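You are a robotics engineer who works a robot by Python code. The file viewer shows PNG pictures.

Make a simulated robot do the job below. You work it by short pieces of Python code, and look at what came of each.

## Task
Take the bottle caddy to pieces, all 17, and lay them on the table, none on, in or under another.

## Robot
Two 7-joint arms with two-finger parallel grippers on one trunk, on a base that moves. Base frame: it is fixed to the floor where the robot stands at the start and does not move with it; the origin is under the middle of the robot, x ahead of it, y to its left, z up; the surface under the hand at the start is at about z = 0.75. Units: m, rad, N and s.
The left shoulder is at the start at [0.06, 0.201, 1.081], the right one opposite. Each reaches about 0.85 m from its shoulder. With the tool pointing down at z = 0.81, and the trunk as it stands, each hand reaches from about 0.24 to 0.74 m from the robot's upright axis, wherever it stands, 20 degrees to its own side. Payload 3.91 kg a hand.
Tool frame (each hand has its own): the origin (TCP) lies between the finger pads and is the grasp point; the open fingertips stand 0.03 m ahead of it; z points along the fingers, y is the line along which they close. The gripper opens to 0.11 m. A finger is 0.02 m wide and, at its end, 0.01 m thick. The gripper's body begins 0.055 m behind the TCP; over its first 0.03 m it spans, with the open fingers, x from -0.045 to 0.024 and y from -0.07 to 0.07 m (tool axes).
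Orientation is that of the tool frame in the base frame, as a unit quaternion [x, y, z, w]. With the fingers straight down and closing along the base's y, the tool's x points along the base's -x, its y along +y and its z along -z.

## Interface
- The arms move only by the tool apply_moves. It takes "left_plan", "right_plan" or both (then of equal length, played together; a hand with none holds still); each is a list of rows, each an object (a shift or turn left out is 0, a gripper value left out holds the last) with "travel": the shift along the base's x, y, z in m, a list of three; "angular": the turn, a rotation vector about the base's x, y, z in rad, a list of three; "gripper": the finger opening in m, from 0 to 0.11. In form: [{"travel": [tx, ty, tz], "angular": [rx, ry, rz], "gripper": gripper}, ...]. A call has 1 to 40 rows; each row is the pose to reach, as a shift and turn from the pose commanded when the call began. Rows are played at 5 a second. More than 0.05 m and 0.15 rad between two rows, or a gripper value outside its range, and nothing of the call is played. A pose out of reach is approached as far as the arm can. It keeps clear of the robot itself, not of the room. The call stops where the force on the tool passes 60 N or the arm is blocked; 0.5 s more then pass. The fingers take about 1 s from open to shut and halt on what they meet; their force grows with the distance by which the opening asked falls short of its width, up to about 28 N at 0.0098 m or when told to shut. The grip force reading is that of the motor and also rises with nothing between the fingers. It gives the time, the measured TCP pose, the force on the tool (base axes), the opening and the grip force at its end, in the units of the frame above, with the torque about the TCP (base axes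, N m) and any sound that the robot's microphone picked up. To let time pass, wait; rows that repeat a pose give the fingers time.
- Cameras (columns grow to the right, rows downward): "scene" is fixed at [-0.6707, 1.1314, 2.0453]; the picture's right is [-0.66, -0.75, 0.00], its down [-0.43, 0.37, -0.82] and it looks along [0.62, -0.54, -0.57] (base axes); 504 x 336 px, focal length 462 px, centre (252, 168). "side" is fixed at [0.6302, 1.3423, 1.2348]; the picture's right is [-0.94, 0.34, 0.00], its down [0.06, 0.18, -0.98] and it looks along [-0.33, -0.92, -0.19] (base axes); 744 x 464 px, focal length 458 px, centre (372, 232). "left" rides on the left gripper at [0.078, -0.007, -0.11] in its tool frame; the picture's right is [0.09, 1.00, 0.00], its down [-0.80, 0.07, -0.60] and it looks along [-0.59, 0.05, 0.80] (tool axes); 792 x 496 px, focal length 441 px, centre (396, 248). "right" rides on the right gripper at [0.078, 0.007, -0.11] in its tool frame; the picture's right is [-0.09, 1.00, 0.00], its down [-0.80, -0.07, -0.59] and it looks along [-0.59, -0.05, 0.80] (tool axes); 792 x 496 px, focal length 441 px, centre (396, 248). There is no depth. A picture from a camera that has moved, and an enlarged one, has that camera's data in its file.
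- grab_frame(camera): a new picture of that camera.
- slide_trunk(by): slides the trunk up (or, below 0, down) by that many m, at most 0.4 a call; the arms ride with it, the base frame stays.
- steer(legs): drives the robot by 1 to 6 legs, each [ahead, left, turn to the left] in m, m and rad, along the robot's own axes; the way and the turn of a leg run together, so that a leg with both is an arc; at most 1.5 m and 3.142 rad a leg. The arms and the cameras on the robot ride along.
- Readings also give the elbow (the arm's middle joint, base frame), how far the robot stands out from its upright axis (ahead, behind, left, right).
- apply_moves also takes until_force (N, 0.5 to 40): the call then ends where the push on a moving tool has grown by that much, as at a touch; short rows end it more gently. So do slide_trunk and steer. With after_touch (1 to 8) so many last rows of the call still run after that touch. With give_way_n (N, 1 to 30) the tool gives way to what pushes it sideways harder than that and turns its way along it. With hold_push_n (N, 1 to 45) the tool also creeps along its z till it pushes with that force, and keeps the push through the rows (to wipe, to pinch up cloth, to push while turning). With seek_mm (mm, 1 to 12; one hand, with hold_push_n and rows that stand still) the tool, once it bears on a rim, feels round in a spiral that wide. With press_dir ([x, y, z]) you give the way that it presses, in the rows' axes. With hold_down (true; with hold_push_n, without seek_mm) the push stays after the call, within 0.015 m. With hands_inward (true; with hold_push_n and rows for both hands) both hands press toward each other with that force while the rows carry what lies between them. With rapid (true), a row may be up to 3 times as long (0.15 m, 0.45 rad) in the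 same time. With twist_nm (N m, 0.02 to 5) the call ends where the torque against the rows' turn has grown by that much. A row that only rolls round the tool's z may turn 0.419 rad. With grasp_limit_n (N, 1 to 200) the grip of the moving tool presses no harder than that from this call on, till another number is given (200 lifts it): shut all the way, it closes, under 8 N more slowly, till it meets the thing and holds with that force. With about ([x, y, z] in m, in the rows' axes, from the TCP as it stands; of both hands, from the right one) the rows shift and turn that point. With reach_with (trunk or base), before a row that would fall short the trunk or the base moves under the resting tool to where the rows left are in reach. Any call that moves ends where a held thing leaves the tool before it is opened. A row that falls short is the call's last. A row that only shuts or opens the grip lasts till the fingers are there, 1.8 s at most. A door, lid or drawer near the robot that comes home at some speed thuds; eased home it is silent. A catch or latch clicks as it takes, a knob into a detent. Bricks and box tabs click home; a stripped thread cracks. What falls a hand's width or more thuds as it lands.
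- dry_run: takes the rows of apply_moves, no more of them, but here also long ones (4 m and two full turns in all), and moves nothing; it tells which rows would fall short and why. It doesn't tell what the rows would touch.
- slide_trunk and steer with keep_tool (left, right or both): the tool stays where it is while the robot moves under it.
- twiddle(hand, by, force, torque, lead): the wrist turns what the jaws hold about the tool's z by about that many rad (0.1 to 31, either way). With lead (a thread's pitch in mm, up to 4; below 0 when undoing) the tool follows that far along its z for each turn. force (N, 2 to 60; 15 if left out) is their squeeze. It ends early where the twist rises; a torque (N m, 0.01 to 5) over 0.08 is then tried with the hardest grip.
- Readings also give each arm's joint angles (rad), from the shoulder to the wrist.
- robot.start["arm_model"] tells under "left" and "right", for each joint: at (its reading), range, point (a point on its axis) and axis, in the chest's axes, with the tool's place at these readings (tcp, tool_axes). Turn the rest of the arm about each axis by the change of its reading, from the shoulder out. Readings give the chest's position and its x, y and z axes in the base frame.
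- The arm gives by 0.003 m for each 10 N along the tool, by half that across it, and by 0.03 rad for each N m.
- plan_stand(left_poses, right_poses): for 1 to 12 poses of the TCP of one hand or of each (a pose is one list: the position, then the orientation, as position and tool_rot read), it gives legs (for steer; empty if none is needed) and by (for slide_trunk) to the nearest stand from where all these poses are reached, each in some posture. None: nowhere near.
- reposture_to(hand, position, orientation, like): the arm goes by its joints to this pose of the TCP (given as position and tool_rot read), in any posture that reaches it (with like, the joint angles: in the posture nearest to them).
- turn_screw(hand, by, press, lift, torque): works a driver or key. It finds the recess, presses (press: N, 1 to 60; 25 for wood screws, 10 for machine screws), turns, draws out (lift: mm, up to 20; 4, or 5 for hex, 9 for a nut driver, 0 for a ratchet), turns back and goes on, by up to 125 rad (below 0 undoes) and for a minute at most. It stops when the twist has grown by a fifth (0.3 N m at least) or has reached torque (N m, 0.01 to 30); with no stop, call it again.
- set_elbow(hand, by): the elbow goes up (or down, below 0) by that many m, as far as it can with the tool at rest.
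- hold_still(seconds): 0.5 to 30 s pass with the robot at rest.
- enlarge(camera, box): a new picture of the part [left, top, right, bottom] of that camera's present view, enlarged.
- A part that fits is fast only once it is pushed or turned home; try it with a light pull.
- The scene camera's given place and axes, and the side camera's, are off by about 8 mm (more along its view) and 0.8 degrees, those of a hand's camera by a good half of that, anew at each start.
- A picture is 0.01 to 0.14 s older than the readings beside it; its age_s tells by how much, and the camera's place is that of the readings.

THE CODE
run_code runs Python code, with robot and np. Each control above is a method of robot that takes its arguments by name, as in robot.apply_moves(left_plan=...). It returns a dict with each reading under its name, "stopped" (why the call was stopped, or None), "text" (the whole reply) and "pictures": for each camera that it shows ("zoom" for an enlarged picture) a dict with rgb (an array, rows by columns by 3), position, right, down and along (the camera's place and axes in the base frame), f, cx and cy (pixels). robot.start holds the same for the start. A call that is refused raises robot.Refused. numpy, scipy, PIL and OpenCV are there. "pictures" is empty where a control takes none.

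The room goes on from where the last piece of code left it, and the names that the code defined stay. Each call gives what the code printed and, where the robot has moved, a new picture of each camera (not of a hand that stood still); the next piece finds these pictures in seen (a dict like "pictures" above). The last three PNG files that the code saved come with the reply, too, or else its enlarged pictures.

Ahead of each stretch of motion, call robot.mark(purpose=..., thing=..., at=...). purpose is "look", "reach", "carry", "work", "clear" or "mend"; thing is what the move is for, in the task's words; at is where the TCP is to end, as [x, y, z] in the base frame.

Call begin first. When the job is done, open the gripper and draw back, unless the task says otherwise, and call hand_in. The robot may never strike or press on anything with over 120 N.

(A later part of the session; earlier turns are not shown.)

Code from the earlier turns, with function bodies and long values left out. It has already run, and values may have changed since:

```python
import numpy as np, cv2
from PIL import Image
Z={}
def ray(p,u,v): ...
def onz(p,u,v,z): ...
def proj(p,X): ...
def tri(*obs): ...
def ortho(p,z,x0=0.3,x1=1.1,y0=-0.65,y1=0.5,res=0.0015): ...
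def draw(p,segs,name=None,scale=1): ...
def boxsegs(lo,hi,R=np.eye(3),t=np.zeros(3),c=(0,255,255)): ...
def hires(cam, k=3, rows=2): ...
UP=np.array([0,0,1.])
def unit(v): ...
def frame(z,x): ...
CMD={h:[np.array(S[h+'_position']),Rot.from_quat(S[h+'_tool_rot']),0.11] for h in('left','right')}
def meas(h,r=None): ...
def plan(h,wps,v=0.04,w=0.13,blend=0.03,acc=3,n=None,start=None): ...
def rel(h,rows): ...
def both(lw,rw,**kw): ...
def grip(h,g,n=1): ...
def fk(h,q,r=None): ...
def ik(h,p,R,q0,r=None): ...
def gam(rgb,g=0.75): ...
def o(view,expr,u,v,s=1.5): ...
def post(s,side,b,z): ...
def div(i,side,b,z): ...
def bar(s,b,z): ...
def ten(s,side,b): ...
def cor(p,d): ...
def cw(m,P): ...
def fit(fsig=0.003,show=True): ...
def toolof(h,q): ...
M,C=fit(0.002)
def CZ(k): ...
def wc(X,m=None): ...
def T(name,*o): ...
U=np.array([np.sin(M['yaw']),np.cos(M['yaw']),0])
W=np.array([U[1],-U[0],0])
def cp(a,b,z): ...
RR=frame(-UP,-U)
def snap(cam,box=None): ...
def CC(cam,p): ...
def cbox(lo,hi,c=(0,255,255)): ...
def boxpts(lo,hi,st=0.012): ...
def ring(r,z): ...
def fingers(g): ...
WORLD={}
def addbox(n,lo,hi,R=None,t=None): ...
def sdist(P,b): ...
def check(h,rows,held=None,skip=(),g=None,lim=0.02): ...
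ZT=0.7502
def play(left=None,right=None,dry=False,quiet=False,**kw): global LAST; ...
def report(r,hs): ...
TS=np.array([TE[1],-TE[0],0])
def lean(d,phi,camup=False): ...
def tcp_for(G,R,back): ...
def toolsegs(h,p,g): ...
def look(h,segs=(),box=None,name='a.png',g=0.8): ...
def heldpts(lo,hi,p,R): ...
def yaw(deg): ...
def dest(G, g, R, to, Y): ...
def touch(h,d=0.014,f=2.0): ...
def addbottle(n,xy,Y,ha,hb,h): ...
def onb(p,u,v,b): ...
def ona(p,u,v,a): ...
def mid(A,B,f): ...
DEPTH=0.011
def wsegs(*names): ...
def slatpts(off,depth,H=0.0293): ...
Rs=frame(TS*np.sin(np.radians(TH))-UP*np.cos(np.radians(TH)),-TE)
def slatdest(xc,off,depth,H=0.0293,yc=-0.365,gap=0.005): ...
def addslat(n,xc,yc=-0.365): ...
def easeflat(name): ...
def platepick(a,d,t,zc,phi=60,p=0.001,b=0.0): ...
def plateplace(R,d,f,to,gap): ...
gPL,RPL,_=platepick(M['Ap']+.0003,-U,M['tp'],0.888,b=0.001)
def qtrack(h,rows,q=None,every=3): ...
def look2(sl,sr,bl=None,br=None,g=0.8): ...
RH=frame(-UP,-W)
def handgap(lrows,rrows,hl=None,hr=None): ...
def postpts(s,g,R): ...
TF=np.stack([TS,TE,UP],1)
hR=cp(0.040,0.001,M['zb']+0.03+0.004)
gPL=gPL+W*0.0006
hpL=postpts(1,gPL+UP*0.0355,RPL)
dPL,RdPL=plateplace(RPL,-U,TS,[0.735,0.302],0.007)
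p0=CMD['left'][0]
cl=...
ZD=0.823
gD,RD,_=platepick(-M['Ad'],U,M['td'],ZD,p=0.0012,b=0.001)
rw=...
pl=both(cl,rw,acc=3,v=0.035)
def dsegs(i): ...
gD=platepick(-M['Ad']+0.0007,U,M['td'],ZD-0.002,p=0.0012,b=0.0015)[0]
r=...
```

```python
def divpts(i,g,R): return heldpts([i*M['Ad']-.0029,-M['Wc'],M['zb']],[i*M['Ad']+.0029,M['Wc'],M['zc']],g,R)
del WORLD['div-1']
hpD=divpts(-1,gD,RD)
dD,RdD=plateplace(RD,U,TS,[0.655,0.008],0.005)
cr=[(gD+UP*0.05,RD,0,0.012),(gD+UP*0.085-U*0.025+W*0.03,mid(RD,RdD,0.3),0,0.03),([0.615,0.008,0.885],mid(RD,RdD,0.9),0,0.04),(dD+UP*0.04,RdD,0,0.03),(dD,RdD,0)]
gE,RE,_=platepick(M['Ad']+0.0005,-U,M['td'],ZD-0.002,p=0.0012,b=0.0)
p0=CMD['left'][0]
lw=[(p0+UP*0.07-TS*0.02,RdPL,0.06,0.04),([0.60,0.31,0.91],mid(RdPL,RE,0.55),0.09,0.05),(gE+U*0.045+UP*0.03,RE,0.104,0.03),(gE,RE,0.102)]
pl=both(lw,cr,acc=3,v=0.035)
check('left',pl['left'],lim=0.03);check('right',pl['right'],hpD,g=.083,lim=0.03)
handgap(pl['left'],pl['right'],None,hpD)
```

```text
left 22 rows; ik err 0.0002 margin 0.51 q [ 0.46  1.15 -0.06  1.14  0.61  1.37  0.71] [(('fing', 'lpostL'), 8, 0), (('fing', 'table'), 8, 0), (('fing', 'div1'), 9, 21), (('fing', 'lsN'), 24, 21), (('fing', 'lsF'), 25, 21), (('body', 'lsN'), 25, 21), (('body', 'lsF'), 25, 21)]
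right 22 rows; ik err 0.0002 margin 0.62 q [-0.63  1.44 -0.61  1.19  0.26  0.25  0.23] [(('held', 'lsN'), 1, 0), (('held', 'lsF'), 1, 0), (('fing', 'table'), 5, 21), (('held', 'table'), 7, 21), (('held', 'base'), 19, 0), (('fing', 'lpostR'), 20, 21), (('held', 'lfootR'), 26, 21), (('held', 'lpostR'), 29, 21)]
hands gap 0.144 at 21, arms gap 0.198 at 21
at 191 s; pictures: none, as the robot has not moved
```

```python
robot.mark(purpose='carry',thing='the right-hand divider, to the table',at=dD.tolist())
r=play(**pl)
if not r['stopped']: r=touch('right',0.010,2.0);print((CMD['right'][0]-dD)*1000)
Z['L34'],Z['R34']=look2(dsegs(1),[],bl=[196,80,596,330],br=[196,70,596,320])
```

```text
left p [0.5234 0.2443 0.8287] err mm [-0.6  0.   1.4] deg [ 0.1  0.4 -0.2] F [-0.4, -0.2, 1.0] T [0.03, -0.01, -0.01] w 0.1022 g 0.1
  right p [0.6474 0.0059 0.7846] err mm [-1.3 -1.7 -1.6] deg [-0.3  0.1  0. ] F [0.8, -0.5, -1.2] T [0.0, 0.02, -0.04] w 0.0828 g 28.9
  t 195.8  
  right p [0.6484 0.0069 0.7827] err mm [-0.3 -0.7 -0.8] deg [-0.3  0.2  0.1] F [-0.8, 0.2, 0.8] T [0.01, 0.0, -0.02] w 0.0828 g 27.9
  t 197.1 ["stopped in row 4 (right hand): the force on the tool changed by as much as was asked; the commanded pose now lies on the row's line, as far along as the tool got"] STOP
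[ 0.   0.  -2.7]
left tool in caddy [0.0993 0.0015 0.8303] cmd [0.0994 0.     0.8273]
right tool in caddy [-0.1235  0.146   0.7828] cmd [-0.1243  0.1467  0.7835]
at 197 s; pictures: scene, right, left, side, a.png
```

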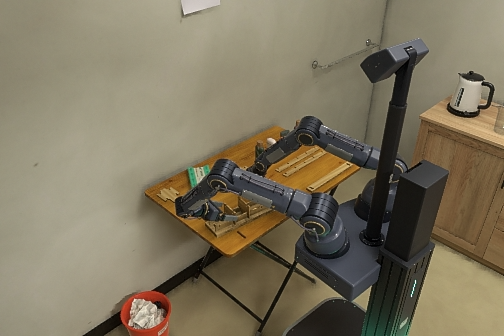

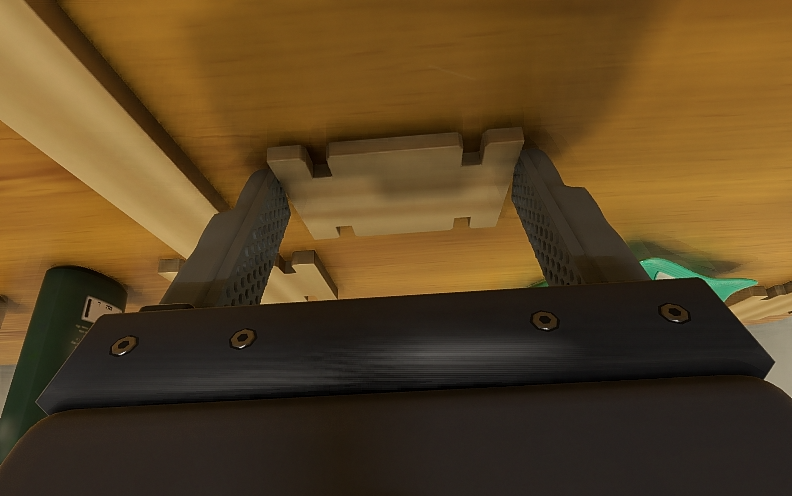

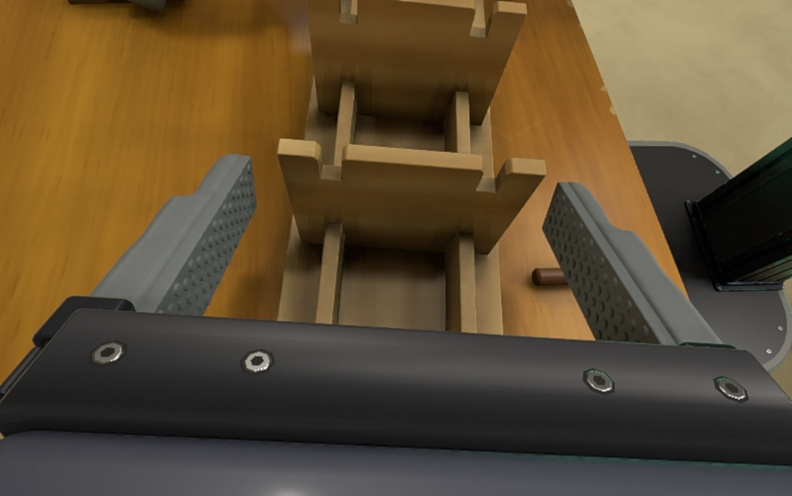

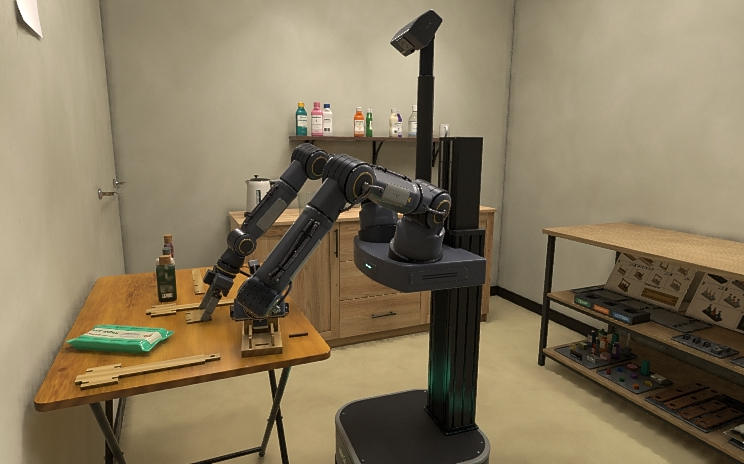

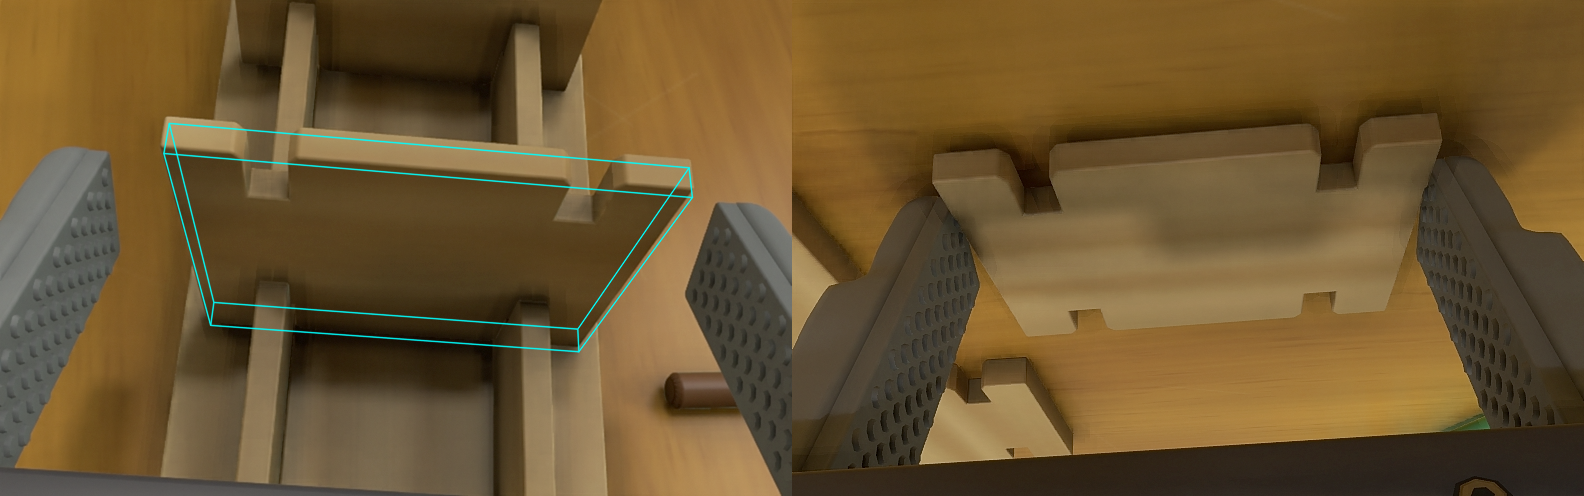

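```python
def adddiv(n,xy): addbox(n,[-.013,-.042,ZT],[.054,.042,ZT+.006],TF,[xy[0],xy[1],0])
adddiv('ldivR',[0.655,0.007])
gE=gE-W*0.0007-U*0.001
robot.mark(purpose='reach',thing='the left-hand divider',at=gE.tolist())
r=play(left=[(gE,RE,0.094),(gE,RE,0.0)],right=grip('right',0.098,2))
del WORLD['div1']
hpE=divpts(1,gE,RE)
dE,RdE=plateplace(RE,-U,TS,[0.655,0.207],0.006)
cl=[(gE+UP*0.085+U*0.025+W*0.03,mid(RE,RdE,0.3),0,0.03),([0.62,0.225,0.885],mid(RE,RdE,0.9),0,0.04),(dE+UP*0.04,RdE,0,0.03),(dE,RdE,0)]
gF,RF,_=platepick(0.0012,U,M['td'],ZD-0.002,p=0.002,b=0.0015)
preF=gF-U*0.05+UP*0.03
p0=CMD['right'][0]
rw=[(p0+UP*0.06-TS*0.02,RdD,0.1,0.04),([0.56,0.01,0.89],mid(RdD,RF,0.55),0.104,0.04),(preF,RF,0.104)]
a=plan('left',[(gE+UP*0.045,RE,0,0.012)]+cl,v=0.03,acc=4);b=plan('right',rw,n=len(a),v=0.035)
check('left',a,hpE,g=.083,lim=0.03);check('right',b,lim=0.03)
handgap(a,b,hpE,None)
print([np.round((x[0]-gE)*1000,1) for x in a[:5]])
```

```text
left p [0.5232 0.244  0.8288] err mm [0.  0.7 1.5] deg [ 0.   0.5 -0.2] F [-0.1, -0.3, 0.0] T [-0.01, 0.01, 0.0] w 0.083 g 27.9
  right p [0.647  0.0069 0.782 ] err mm [-1.7 -0.7 -1.5] deg [-0.  -0.2  0. ] F [0.4, -0.9, -0.1] T [-0.02, 0.02, -0.01] w 0.0978 g 0.1
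  t 198.7  
left 22 rows; ik err 0.0002 margin 0.62 q [-0.17  1.17 -0.41  1.4  -0.22  0.08  0.29] [(('held', 'lsN'), 1, 0), (('held', 'lsF'), 1, 0), (('fing', 'table'), 6, 21), (('held', 'base'), 7, 0), (('held', 'table'), 7, 21), (('fing', 'lpostL'), 19, 21), (('held', 'wipes'), 20, 20), (('fing', 'lsF'), 21, 0), (('body', 'div0'), 22, 21), (('fing', 'lsN'), 22, 0), (('held', 'pegL'), 29, 0), (('held', 'lpostL'), 30, 21)]
right 22 rows; ik err 0.0002 margin 0.64 q [-0.09  1.14  0.03  1.59  1.28  0.68  0.6 ] [(('fing', 'ldivR'), 9, 0), (('fing', 'table'), 12, 0), (('fing', 'lpostR'), 13, 0)]
hands gap 0.049 at 21, arms gap 0.100 at 21
[array([0. , 0. , 7.3]), array([ 0. ,  0. , 21.9]), array([ 0.9,  0.6, 43.8]), array([ 7.7,  5.2, 54.5]), array([14.4,  9.9, 62.9])]
at 199 s; pictures: scene, right, left, side
```

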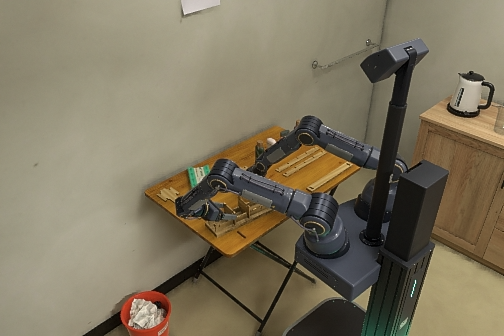

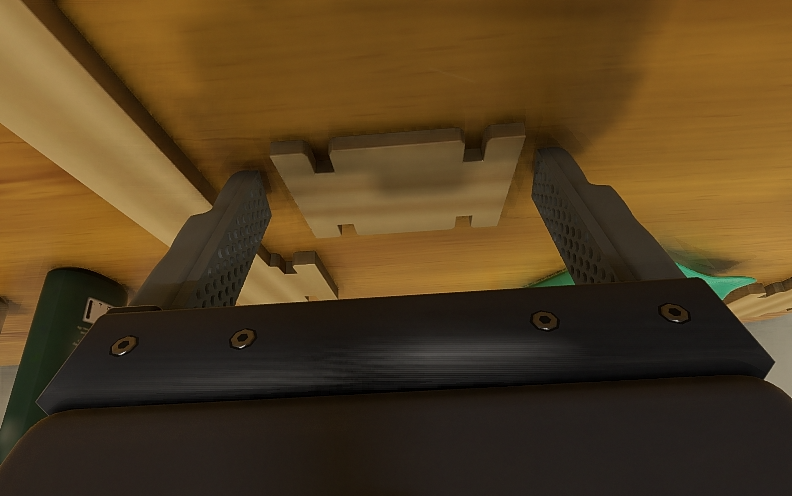

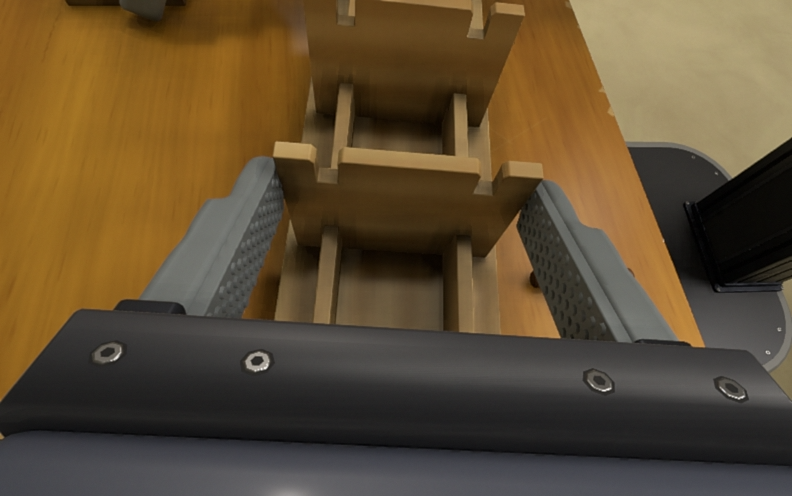

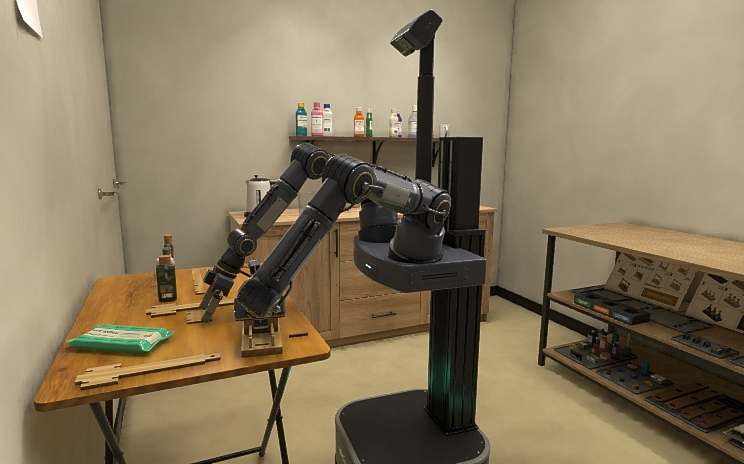

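```python
robot.mark(purpose='work',thing='the left-hand divider, lifted off the slats',at=(gE+UP*0.03).tolist())
r=play(left=plan('left',[(gE+UP*0.03,RE,0)],v=0.005,acc=1),until_force=2)
if not r['stopped'] and r['left_wrist_force'][2]>-1.9:
    a=plan('left',[(gE+UP*0.05,RE,0,0.01)]+cl,v=0.035,acc=3);b=plan('right',rw,n=len(a),v=0.035)
    robot.mark(purpose='carry',thing='the left-hand divider, to the table',at=dE.tolist())
    r=play(left=a,right=b)
    if not r['stopped']: r=touch('left',0.011,2.0);print((CMD['left'][0]-dE)*1000)
    Z['L35'],Z['R35']=look2([],dsegs(0),bl=[196,80,596,330],br=[196,20,596,270])
```

```text
left p [0.5252 0.2442 0.8602] err mm [2.  0.9 2.9] deg [ 0.3  0.4 -0.1] F [0.8, -0.3, -0.7] T [0.03, 0.0, 0.01] w 0.083 g 27.8
  t 200.5  
  left p [0.6493 0.2069 0.7886] err mm [0.6 0.3 1.4] deg [ 0.1 -0.3  0.5] F [-0.9, 0.8, -0.4] T [0.02, -0.02, -0.01] w 0.083 g 27.9
  right p [0.5087 0.0688 0.8567] err mm [-0.2 -1.8 -0.6] deg [0.3 0.2 0.1] F [-0.6, 0.3, 0.6] T [0.02, 0.0, 0.01] w 0.104 g 0.0
  t 205.8  
  left p [0.6499 0.2062 0.7808] err mm [ 1.2 -0.4  0.7] deg [ 0.  -0.3  0.6] F [-0.7, -0.4, 0.0] T [-0.04, -0.01, 0.01] w 0.083 g 28.1
  t 207.5 ["stopped in row 5 (left hand): the force on the tool changed by as much as was asked; the commanded pose now lies on the row's line, as far along as the tool got"] STOP
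[ 0.    0.   -7.04]
left tool in caddy [0.0735 0.1286 0.7808] cmd [0.0738 0.1277 0.7801]
right tool in caddy [-0.0746 -0.0008  0.8555] cmd [-0.075   0.0015  0.8573]
at 208 s; pictures: scene, right, left, side, a.png
```

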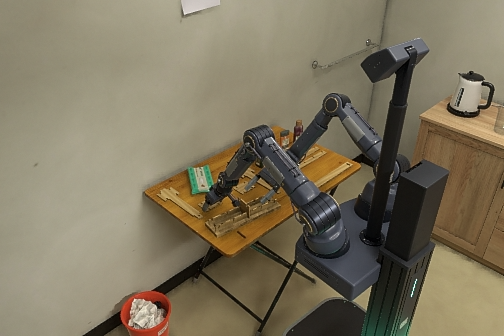

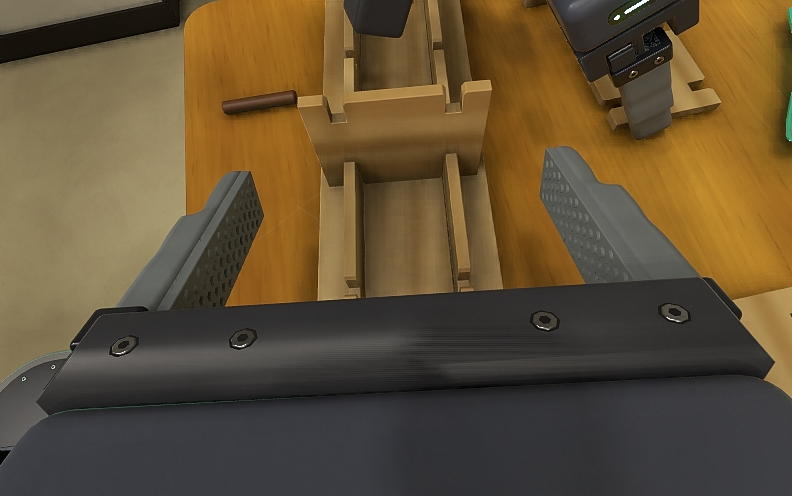

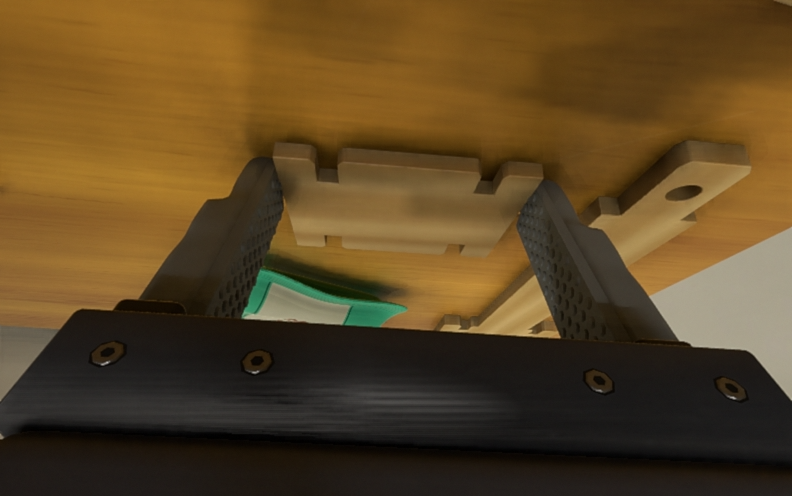

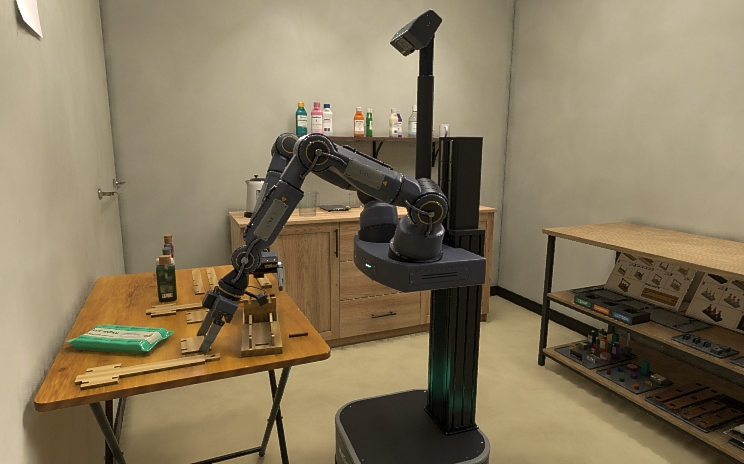

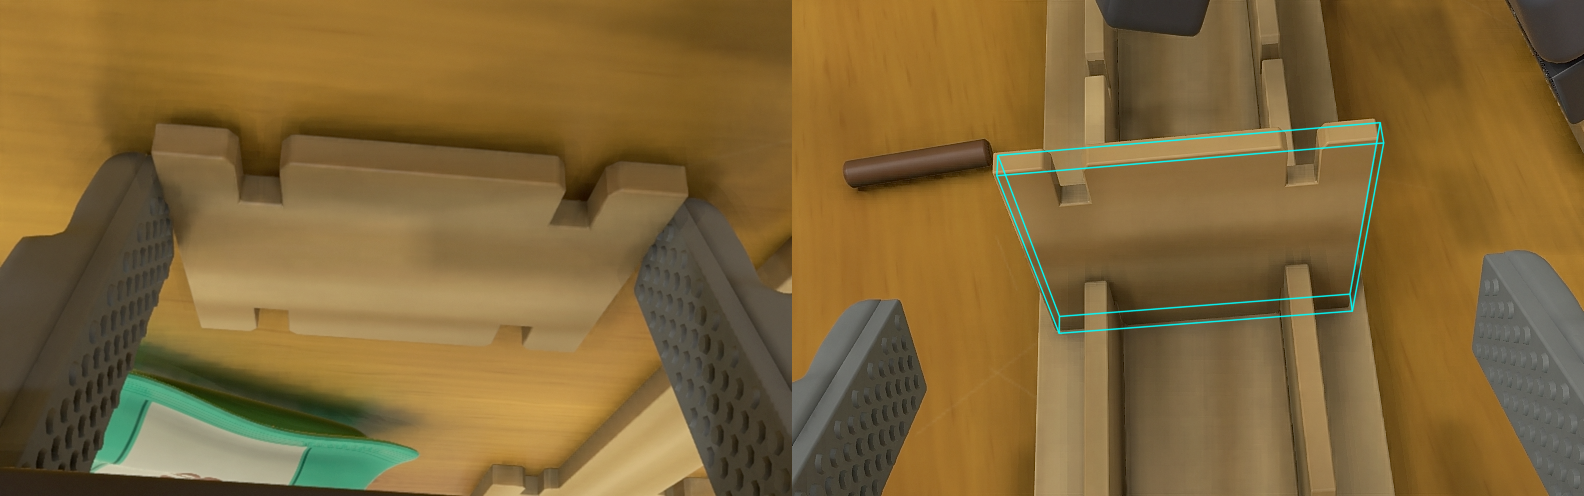

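```python
adddiv('ldivL',[0.655,0.207])
p0=CMD['left'][0]
waitL=np.array([0.50,0.36,0.95])
a=plan('left',[(p0+UP*0.075-TS*0.015,RdE,0.098,0.04),(waitL,RH,0.06)],start=(p0,RdE,0.098),v=0.035)
gF=platepick(0.0008,U,M['td'],ZD-0.002,p=0.002,b=0.0012)[0]
b=plan('right',[(gF,RF,0.102)],v=0.02);b=[tuple(CMD['right'])]*max(0,len(a)-len(b))+b
check('left',a,lim=0.025);handgap(a,b)
robot.mark(purpose='clear',thing='the left-hand divider',at=waitL.tolist())
r=play(left=grip('left',0.098),quiet=True)
robot.mark(purpose='reach',thing='the middle divider',at=gF.tolist())
r=play(left=a,right=b)
Z['R36']=look('right',dsegs(0),box=[196,80,596,320])
```

```text
left 11 rows; ik err 0.0002 margin 0.90 q [ 0.14  0.59 -0.2   1.52 -0.27  0.95 -0.25] [(('fing', 'ldivL'), 8, 0), (('fing', 'table'), 9, 0), (('fing', 'lpostL'), 12, 0), (('body', 'div0'), 22, 0)]
hands gap 0.049 at 0, arms gap 0.103 at 0
  left p [0.5016 0.3608 0.9515] err mm [1.6 0.8 1.5] deg [ 0.1 -0.2  0.4] F [1.0, 0.5, 0.0] T [0.02, -0.02, 0.01] w 0.065 g 0.1
  right p [0.5117 0.1194 0.8262] err mm [-1.6 -0.6 -1.1] deg [0.1 0.4 0.2] F [0.3, -1.3, 0.0] T [0.03, 0.02, -0.02] w 0.102 g 0.1
  t 211.5  
tool in caddy [-0.0253  0.001   0.8255]
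at 211 s; pictures: scene, right, left, side, a.png
```

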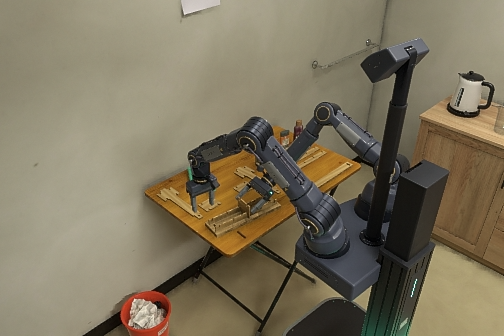

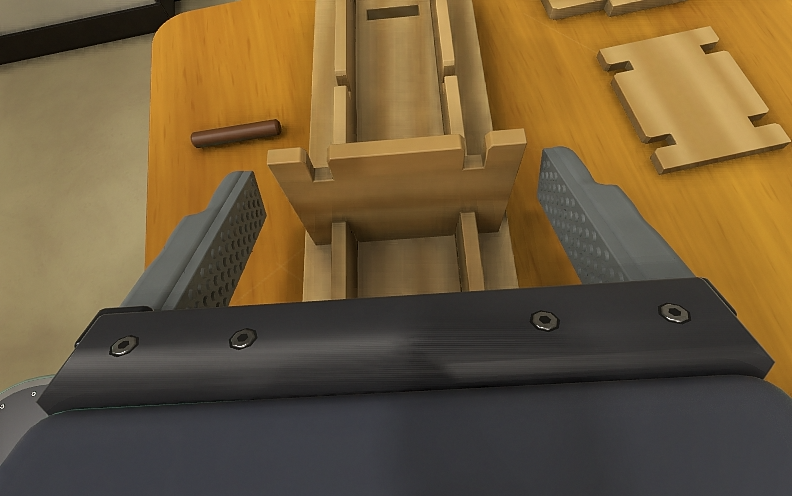

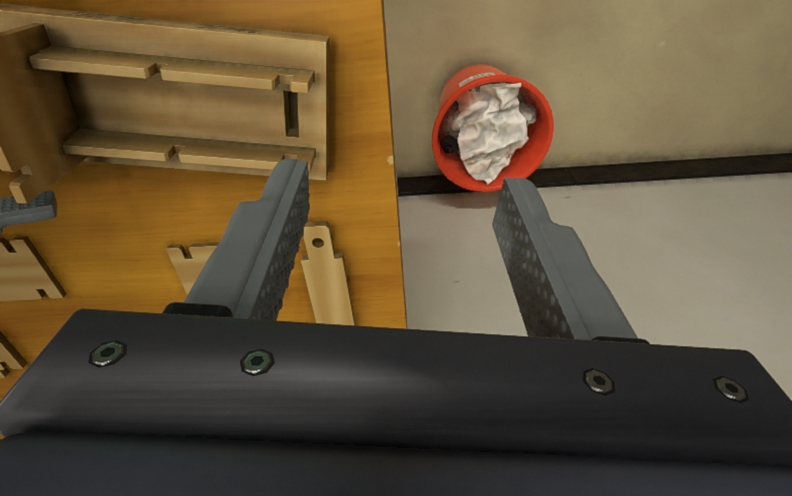

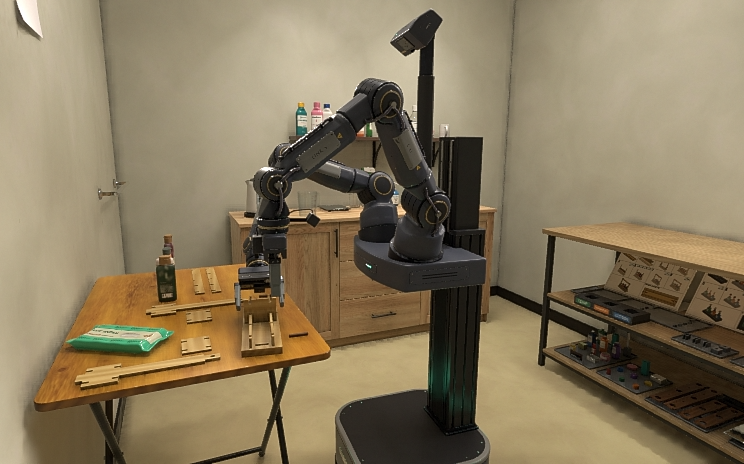

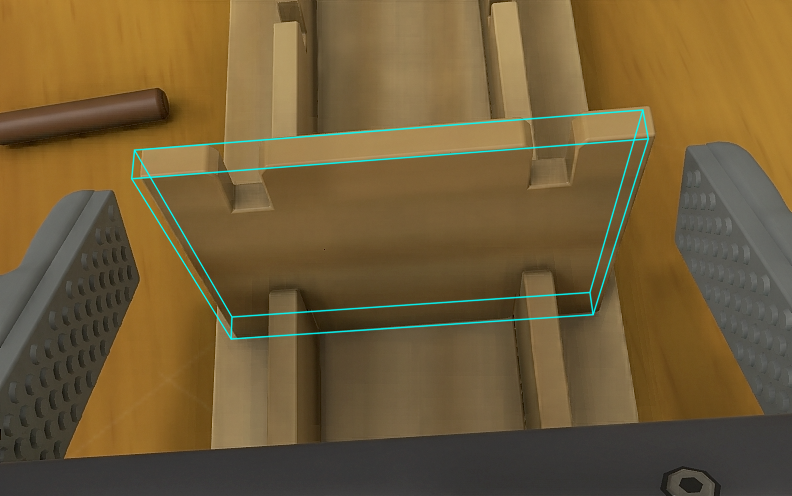

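```python
r=play(right=[(gF,RF,0.094),(gF,RF,0.0)])
robot.mark(purpose='work',thing='the middle divider, lifted off the slats',at=(gF+UP*0.03).tolist())
r=play(right=plan('right',[(gF+UP*0.03,RF,0)],v=0.005,acc=1),until_force=2)
del WORLD['div0']
hpF=divpts(0,gF,RF)
dF,RdF=plateplace(RF,U,TS,[0.612,0.106],0.006)
b=plan('right',[(gF+UP*0.05,RF,0,0.01),(gF+UP*0.08-U*0.01+W*0.025,mid(RF,RdF,0.35),0,0.03),([0.59,0.106,0.875],mid(RF,RdF,0.92),0,0.035),(dF+UP*0.035,RdF,0,0.03),(dF,RdF,0)],v=0.035)
check('right',b,hpF,g=.083,lim=0.03);handgap(grip('left',0.06),b,None,hpF)
Z['R37']=look('right',wsegs('lsN','lsF'),box=[196,20,596,320])
```

```text
right p [0.5115 0.1192 0.8262] err mm [-1.8 -0.8 -1.1] deg [0.4 0.2 0.2] F [-0.4, -0.8, 0.0] T [-0.01, 0.0, -0.01] w 0.0829 g 28.5
  t 213.1  
  right p [0.5129 0.1196 0.8554] err mm [-0.4 -0.4 -1.9] deg [0.4 0.2 0.2] F [0.1, 0.4, -0.1] T [-0.01, 0.03, 0.01] w 0.0829 g 28.0
  t 214.9  
right 21 rows; ik err 0.0002 margin 0.52 q [-0.85  1.54 -0.64  1.14  0.18  0.33  0.55] [(('fing', 'table'), 6, 20), (('held', 'table'), 8, 20), (('fing', 'ldivR'), 14, 20), (('held', 'ldivL'), 16, 20), (('held', 'lsN'), 16, 0), (('held', 'lsF'), 16, 0), (('held', 'ldivR'), 17, 20), (('fing', 'ldivL'), 22, 20)]
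hands gap 0.144 at 16, arms gap 0.145 at 18
tool in caddy [-0.0245 -0.0004  0.8553]
at 215 s; pictures: scene, right, left, side, a.png
```

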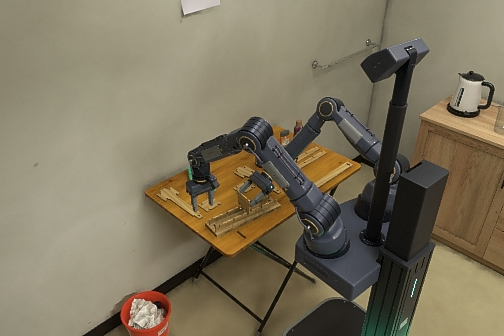

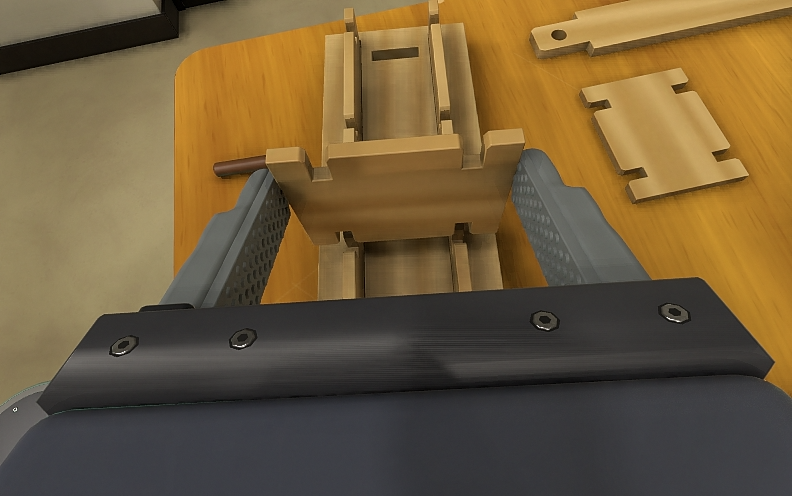

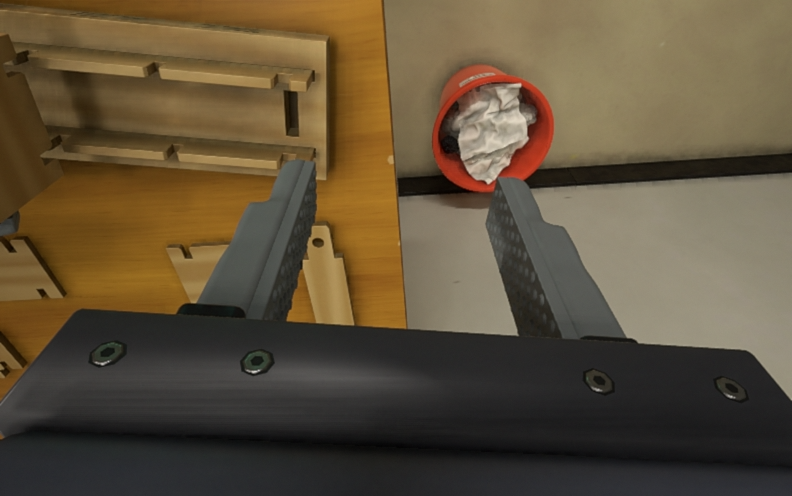

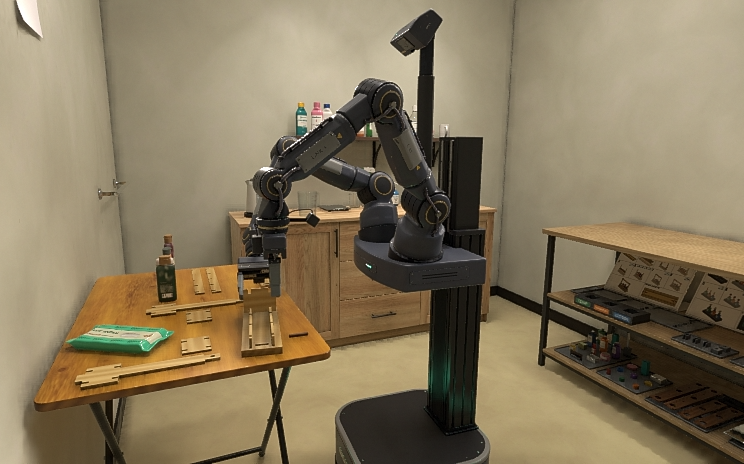

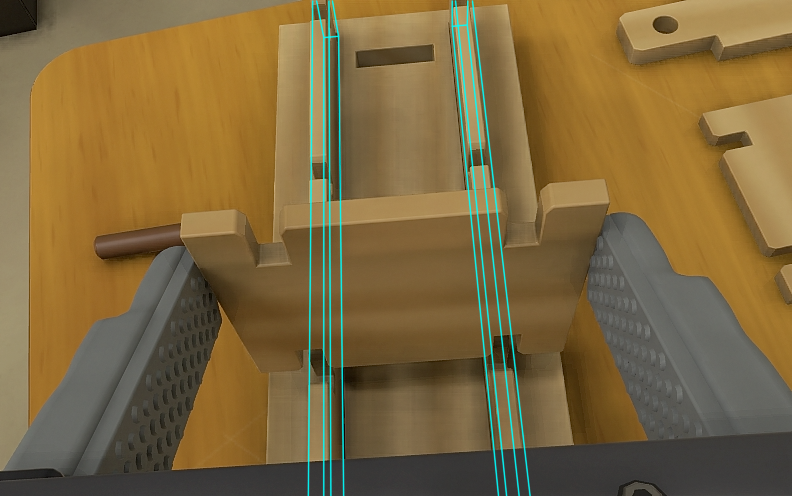

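```python
robot.mark(purpose='carry',thing='the middle divider, to the table',at=dF.tolist())
r=play(right=b)
if not r['stopped']: r=touch('right',0.011,2.0);print((CMD['right'][0]-dF)*1000)
adddiv('ldivM',[0.612,0.106])
for k in('base','lsN','lsF'):
    lo,hi,R_,t=WORLD[k];WORLD[k]=(lo,hi,R_,np.array([M['cx'],M['cy'],0]))
gS=cp(0.021,M['bs']+0.001,M['zl']-DEPTH+0.03+0.001)
p0=CMD['right'][0]
b=plan('right',[(p0+UP*0.06-TS*0.012,RdF,0.095,0.03),([0.56,0.15,0.885],mid(RdF,RR,0.7),0.05,0.03),(gS+UP*0.05,RR,0.028,0.03),(gS,RR,0.026)],start=(p0,RdF,0.095),acc=3,v=0.03,w=0.12)
check('right',b,lim=0.025);handgap(grip('left',0.06),b)
print([round(x[2],3) for x in b],[round(x[0][2],3) for x in b])
```

```text
right p [0.6041 0.105  0.7858] err mm [-1.6 -0.6 -1.4] deg [-0.1  0.6 -0. ] F [-0.4, 0.3, -0.2] T [0.02, -0.01, 0.01] w 0.0829 g 28.4
  t 219.6  
  right p [0.605  0.1045 0.7812] err mm [-0.7 -1.1 -0.7] deg [-0.1  0.6 -0. ] F [-0.9, -0.9, 0.3] T [-0.01, 0.01, 0.01] w 0.0829 g 28.1
  t 221.0 ["stopped in row 5 (right hand): the force on the tool changed by as much as was asked; the commanded pose now lies on the row's line, as far along as the tool got"] STOP
[ 0.    0.   -5.28]
right 18 rows; ik err 0.0001 margin 0.53 q [-0.63  1.53 -0.11  0.73 -0.19  1.09 -0.75] [(('fing', 'ldivM'), 7, 0), (('fing', 'lsF'), 9, 16.5), (('fing', 'table'), 10, 0), (('fing', 'base'), 15, 17), (('fing', 'ldivR'), 16, 0)]
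hands gap 0.087 at 16, arms gap 0.082 at 16
[np.float64(0.095), np.float64(0.095), np.float64(0.093), np.float64(0.088), np.float64(0.083), np.float64(0.078), np.float64(0.074), np.float64(0.069), np.float64(0.064), np.float64(0.059), np.float64(0.054), np.float64(0.048), np.float64(0.043), np.float64(0.037), np.float64(0.032), np.float64(0.027), np.float64(0.026), np.float64(0.026)] [np.float64(0.791), np.float64(0.81), np.float64(0.838), np.float64(0.848), np.float64(0.853), np.float64(0.858), np.float64(0.862), np.float64(0.867), np.float64(0.872), np.float64(0.877), np.float64(0.881), np.float64(0.882), np.float64(0.878), np.float64(0.872), np.float64(0.866), np.float64(0.842), np.float64(0.823), np.float64(0.813)]
at 221 s; pictures: scene, right, side
```

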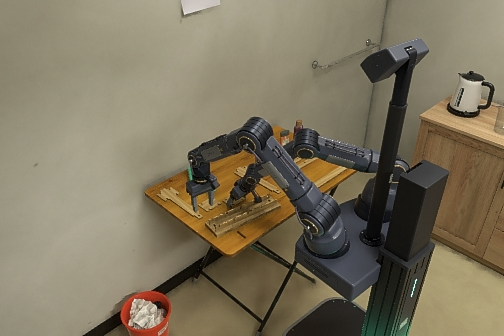

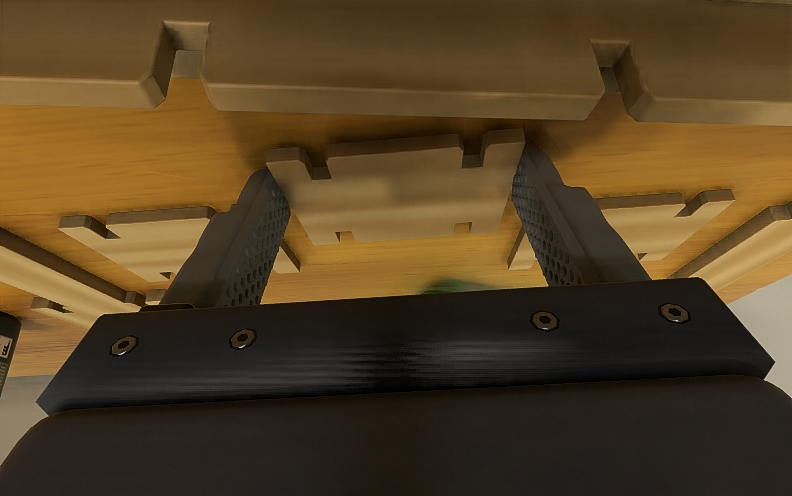

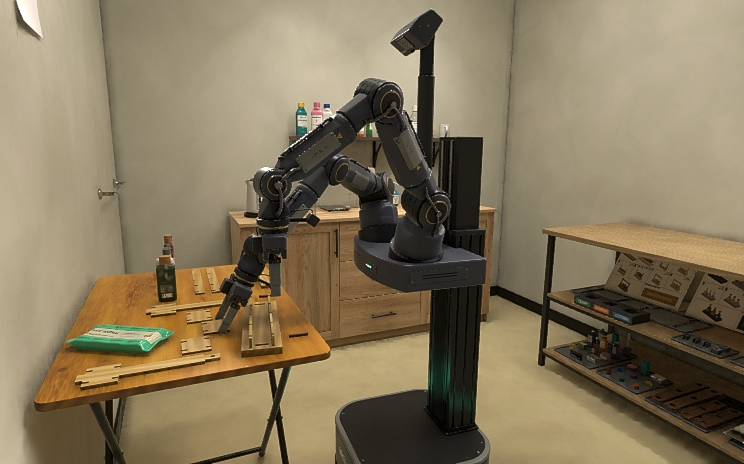

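```python
robot.mark(purpose='clear',thing='the middle divider',at=(p0+UP*0.06).tolist())
r=play(right=grip('right',0.095),quiet=True)
robot.mark(purpose='reach',thing='the far lower slat',at=gS.tolist())
r=play(right=b)
Z['R38']=look('right',wsegs('lsF'),box=[276,110,516,290])
```

```text
right p [0.5422 0.1631 0.8108] err mm [-1.1 -0.6 -2.6] deg [-0.3  0.  -0.1] F [-0.6, -0.4, 0.0] T [-0.01, -0.01, 0.0] w 0.0269 g 0.0
  t 225.8  
tool in caddy [0.0203 0.0257 0.8104]
at 226 s; pictures: scene, right, side, a.png
```

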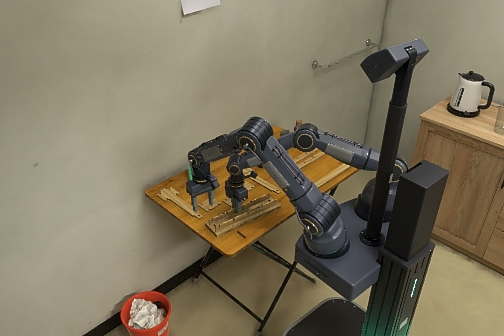

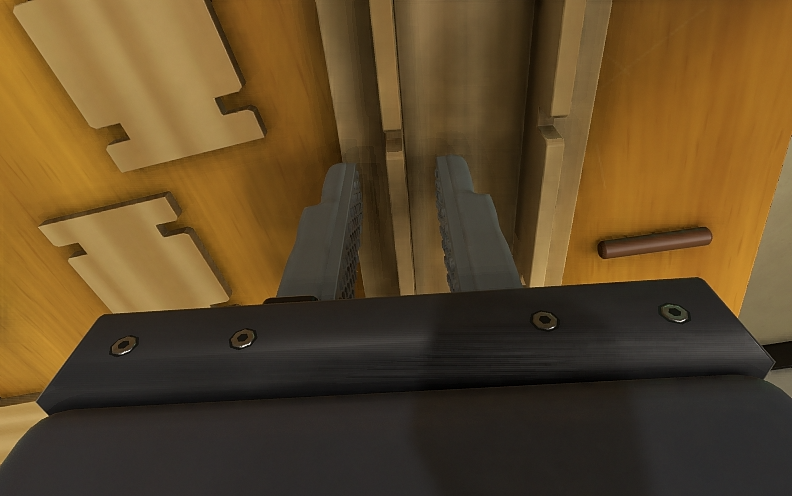

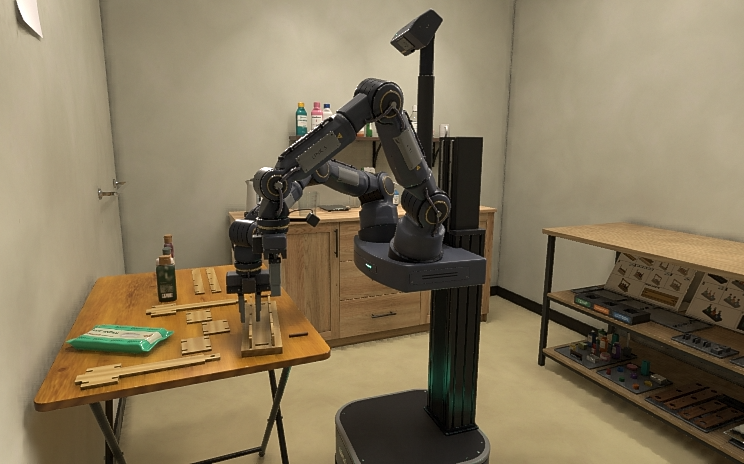

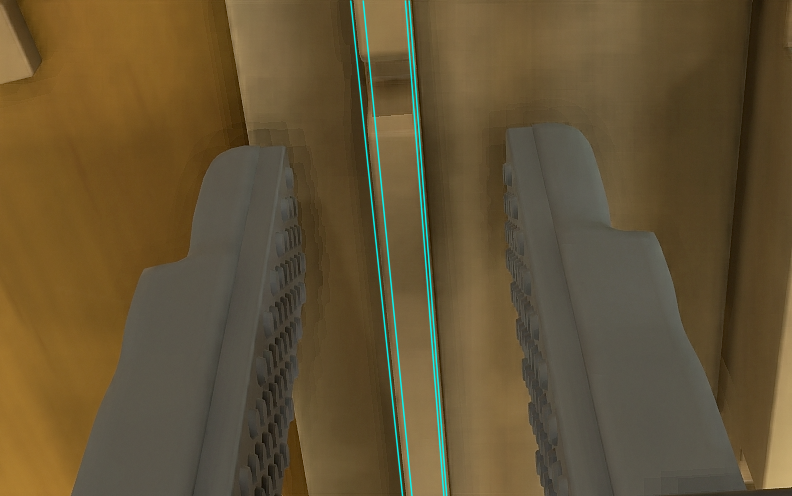

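```python
CMD['right'][0]=CMD['right'][0]-UP*0.002
gS=cp(0.021,M['bs']+0.0008,M['zl']-DEPTH+0.03+0.0005)
r=play(right=[(gS,RR,0.016),(gS,RR,0.0)])
zg=r['right_position'][2]
robot.mark(purpose='work',thing='the far lower slat, lifted out of its groove',at=(gS+UP*0.012).tolist())
r=play(right=plan('right',[(gS+UP*0.012,RR,0)],v=0.004,acc=1),until_force=2)
Z['sd39']=snap('side',[215,290,315,360]);Z['L39']=snap('left',[120,10,360,200])
Image.fromarray(np.hstack([gam(Z['L39']['rgb'])[:464],gam(Z['sd39']['rgb'])])).save('a.png')
```

```text
right p [0.5416 0.163  0.813 ] err mm [-1.5 -0.7  0.1] deg [-0.3  0.   0. ] F [1.0, -0.1, -0.3] T [-0.08, -0.07, 0.0] w 0.0048 g 28.3
  t 227.2  
  right p [0.541  0.1632 0.8249] err mm [-2.1 -0.5  0. ] deg [-0.3  0.  -0. ] F [-0.1, 1.0, -0.3] T [-0.03, -0.02, 0.01] w 0.0048 g 28.1
  t 228.4
at 228 s; pictures: scene, right, side, a.png
```

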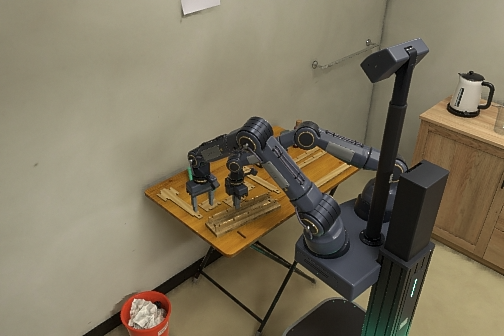

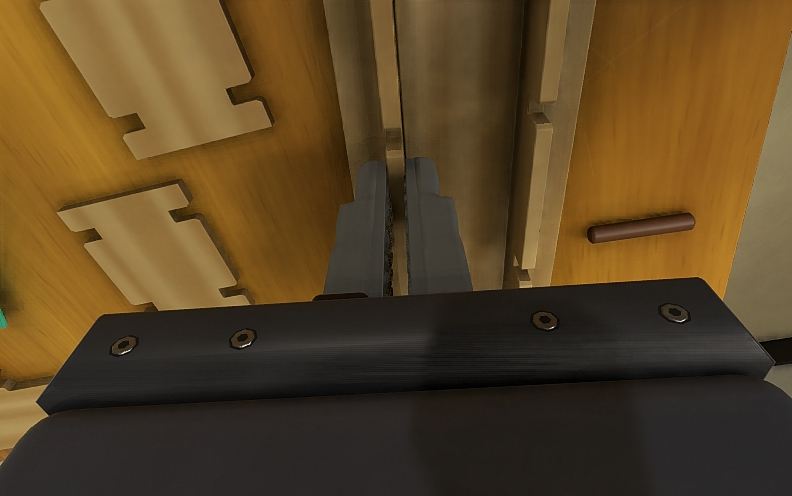

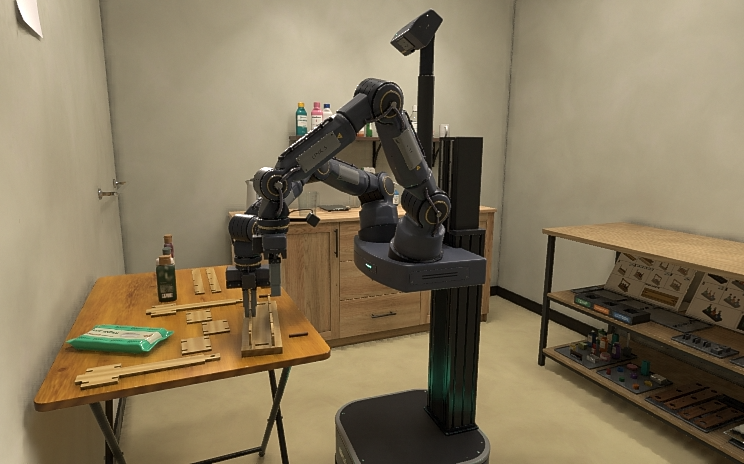

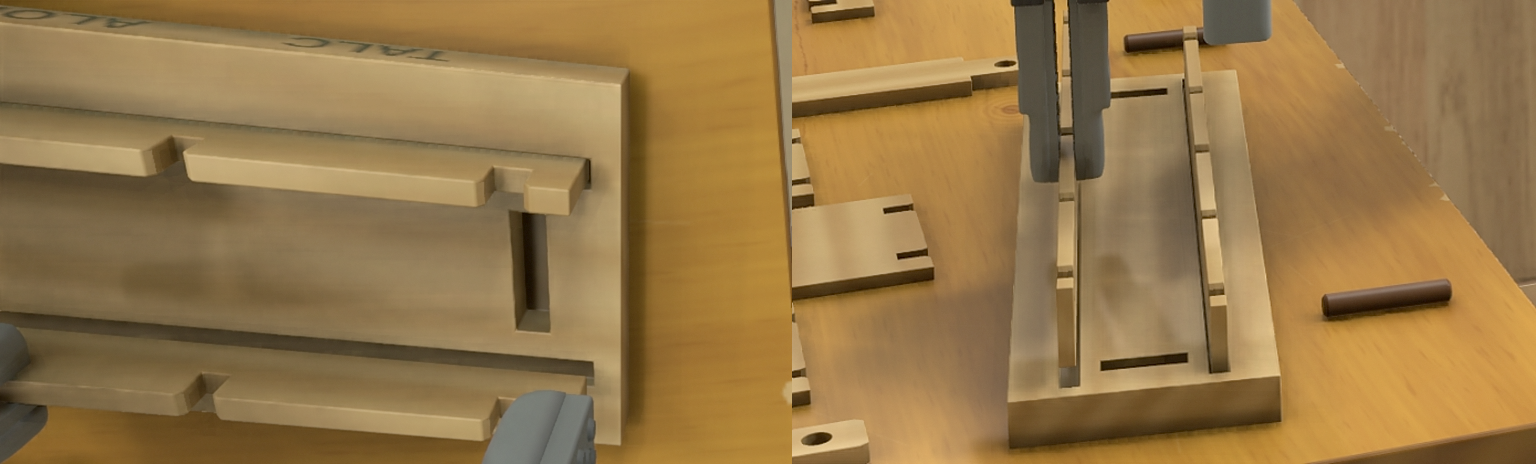

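```python
q=CC('side',Z['sd39']);t_,b_=ona(q,273,291,M['Ls']),ona(q,275,366,M['Ls']);print(t_,b_,t_[2]-b_[2])
HL=float(np.clip(t_[2]-b_[2],0.029,0.032))
del WORLD['lsF']
hp=slatpts(0.021,0.0105,HL);dS=slatdest(0.582,0.021,0.0105,HL,gap=0.006)
p0=CMD['right'][0]
b=plan('right',[(p0+UP*0.055-U*0.015,RR,0,0.025),([0.55,-0.15,0.885],mid(RR,Rs,0.4),0,0.06),(dS+UP*0.06-TS*0.005,Rs,0,0.045),(dS,Rs,0)],v=0.035)
check('right',b,hp,g=.006,lim=0.03)
robot.mark(purpose='carry',thing='the far lower slat, to the table',at=dS.tolist())
r=play(right=b)
def easeflat(name):
    r=touch('right',0.011,1.5)
    dz=(CMD['right'][0]-dS)[2]*1000;print('dz',dz)
    if r['stopped'] and dz<-2.5:
        p0=CMD['right'][0]
        robot.mark(purpose='clear',thing=name+', eased flat',at=(p0-TS*0.028).tolist())
        r=play(right=grip('right',0.016)+plan('right',[(p0-TS*0.028,Rs,0.016)],v=0.006,acc=2,start=(p0,Rs,0.016)))
    return r
if not r['stopped']: r=easeflat('the far lower slat')
```

```text
[0.1598 0.0246 0.804 ] [0.1598 0.025  0.7761] 0.027957726566512298
right 20 rows; ik err 0.0002 margin 0.58 q [ 0.23  0.96 -0.34  1.74 -0.7  -0.44 -1.31] [(('held', 'table'), 6, 19), (('fing', 'table'), 13, 19), (('held', 'slat2'), 17, 19), (('held', 'base'), 19, 0)]
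  right p [ 0.5628 -0.3463  0.7967] err mm [-2.  -1.2  2.6] deg [-0.2 -0.1 -0.2] F [0.3, -0.1, -0.7] T [0.0, 0.05, 0.04] w 0.0048 g 27.8
  t 232.9  
  right p [ 0.5621 -0.348   0.7884] err mm [-2.7 -2.9  1.3] deg [-0.2  0.1 -0.1] F [-0.8, -0.3, 0.5] T [-0.04, -0.03, -0.03] w 0.0048 g 27.7
  t 234.4 ["stopped in row 5 (right hand): the force on the tool changed by as much as was asked; the commanded pose now lies on the row's line, as far along as the tool got"] STOP
dz -7.040000000000046
  right p [ 0.5357 -0.3474  0.7882] err mm [-1.2 -0.5  1.1] deg [-0.2  0.1 -0.1] F [0.0, 0.1, 0.4] T [-0.01, -0.02, 0.03] w 0.0157 g 0.1
  t 237.1
at 237 s; pictures: scene, right, side
```

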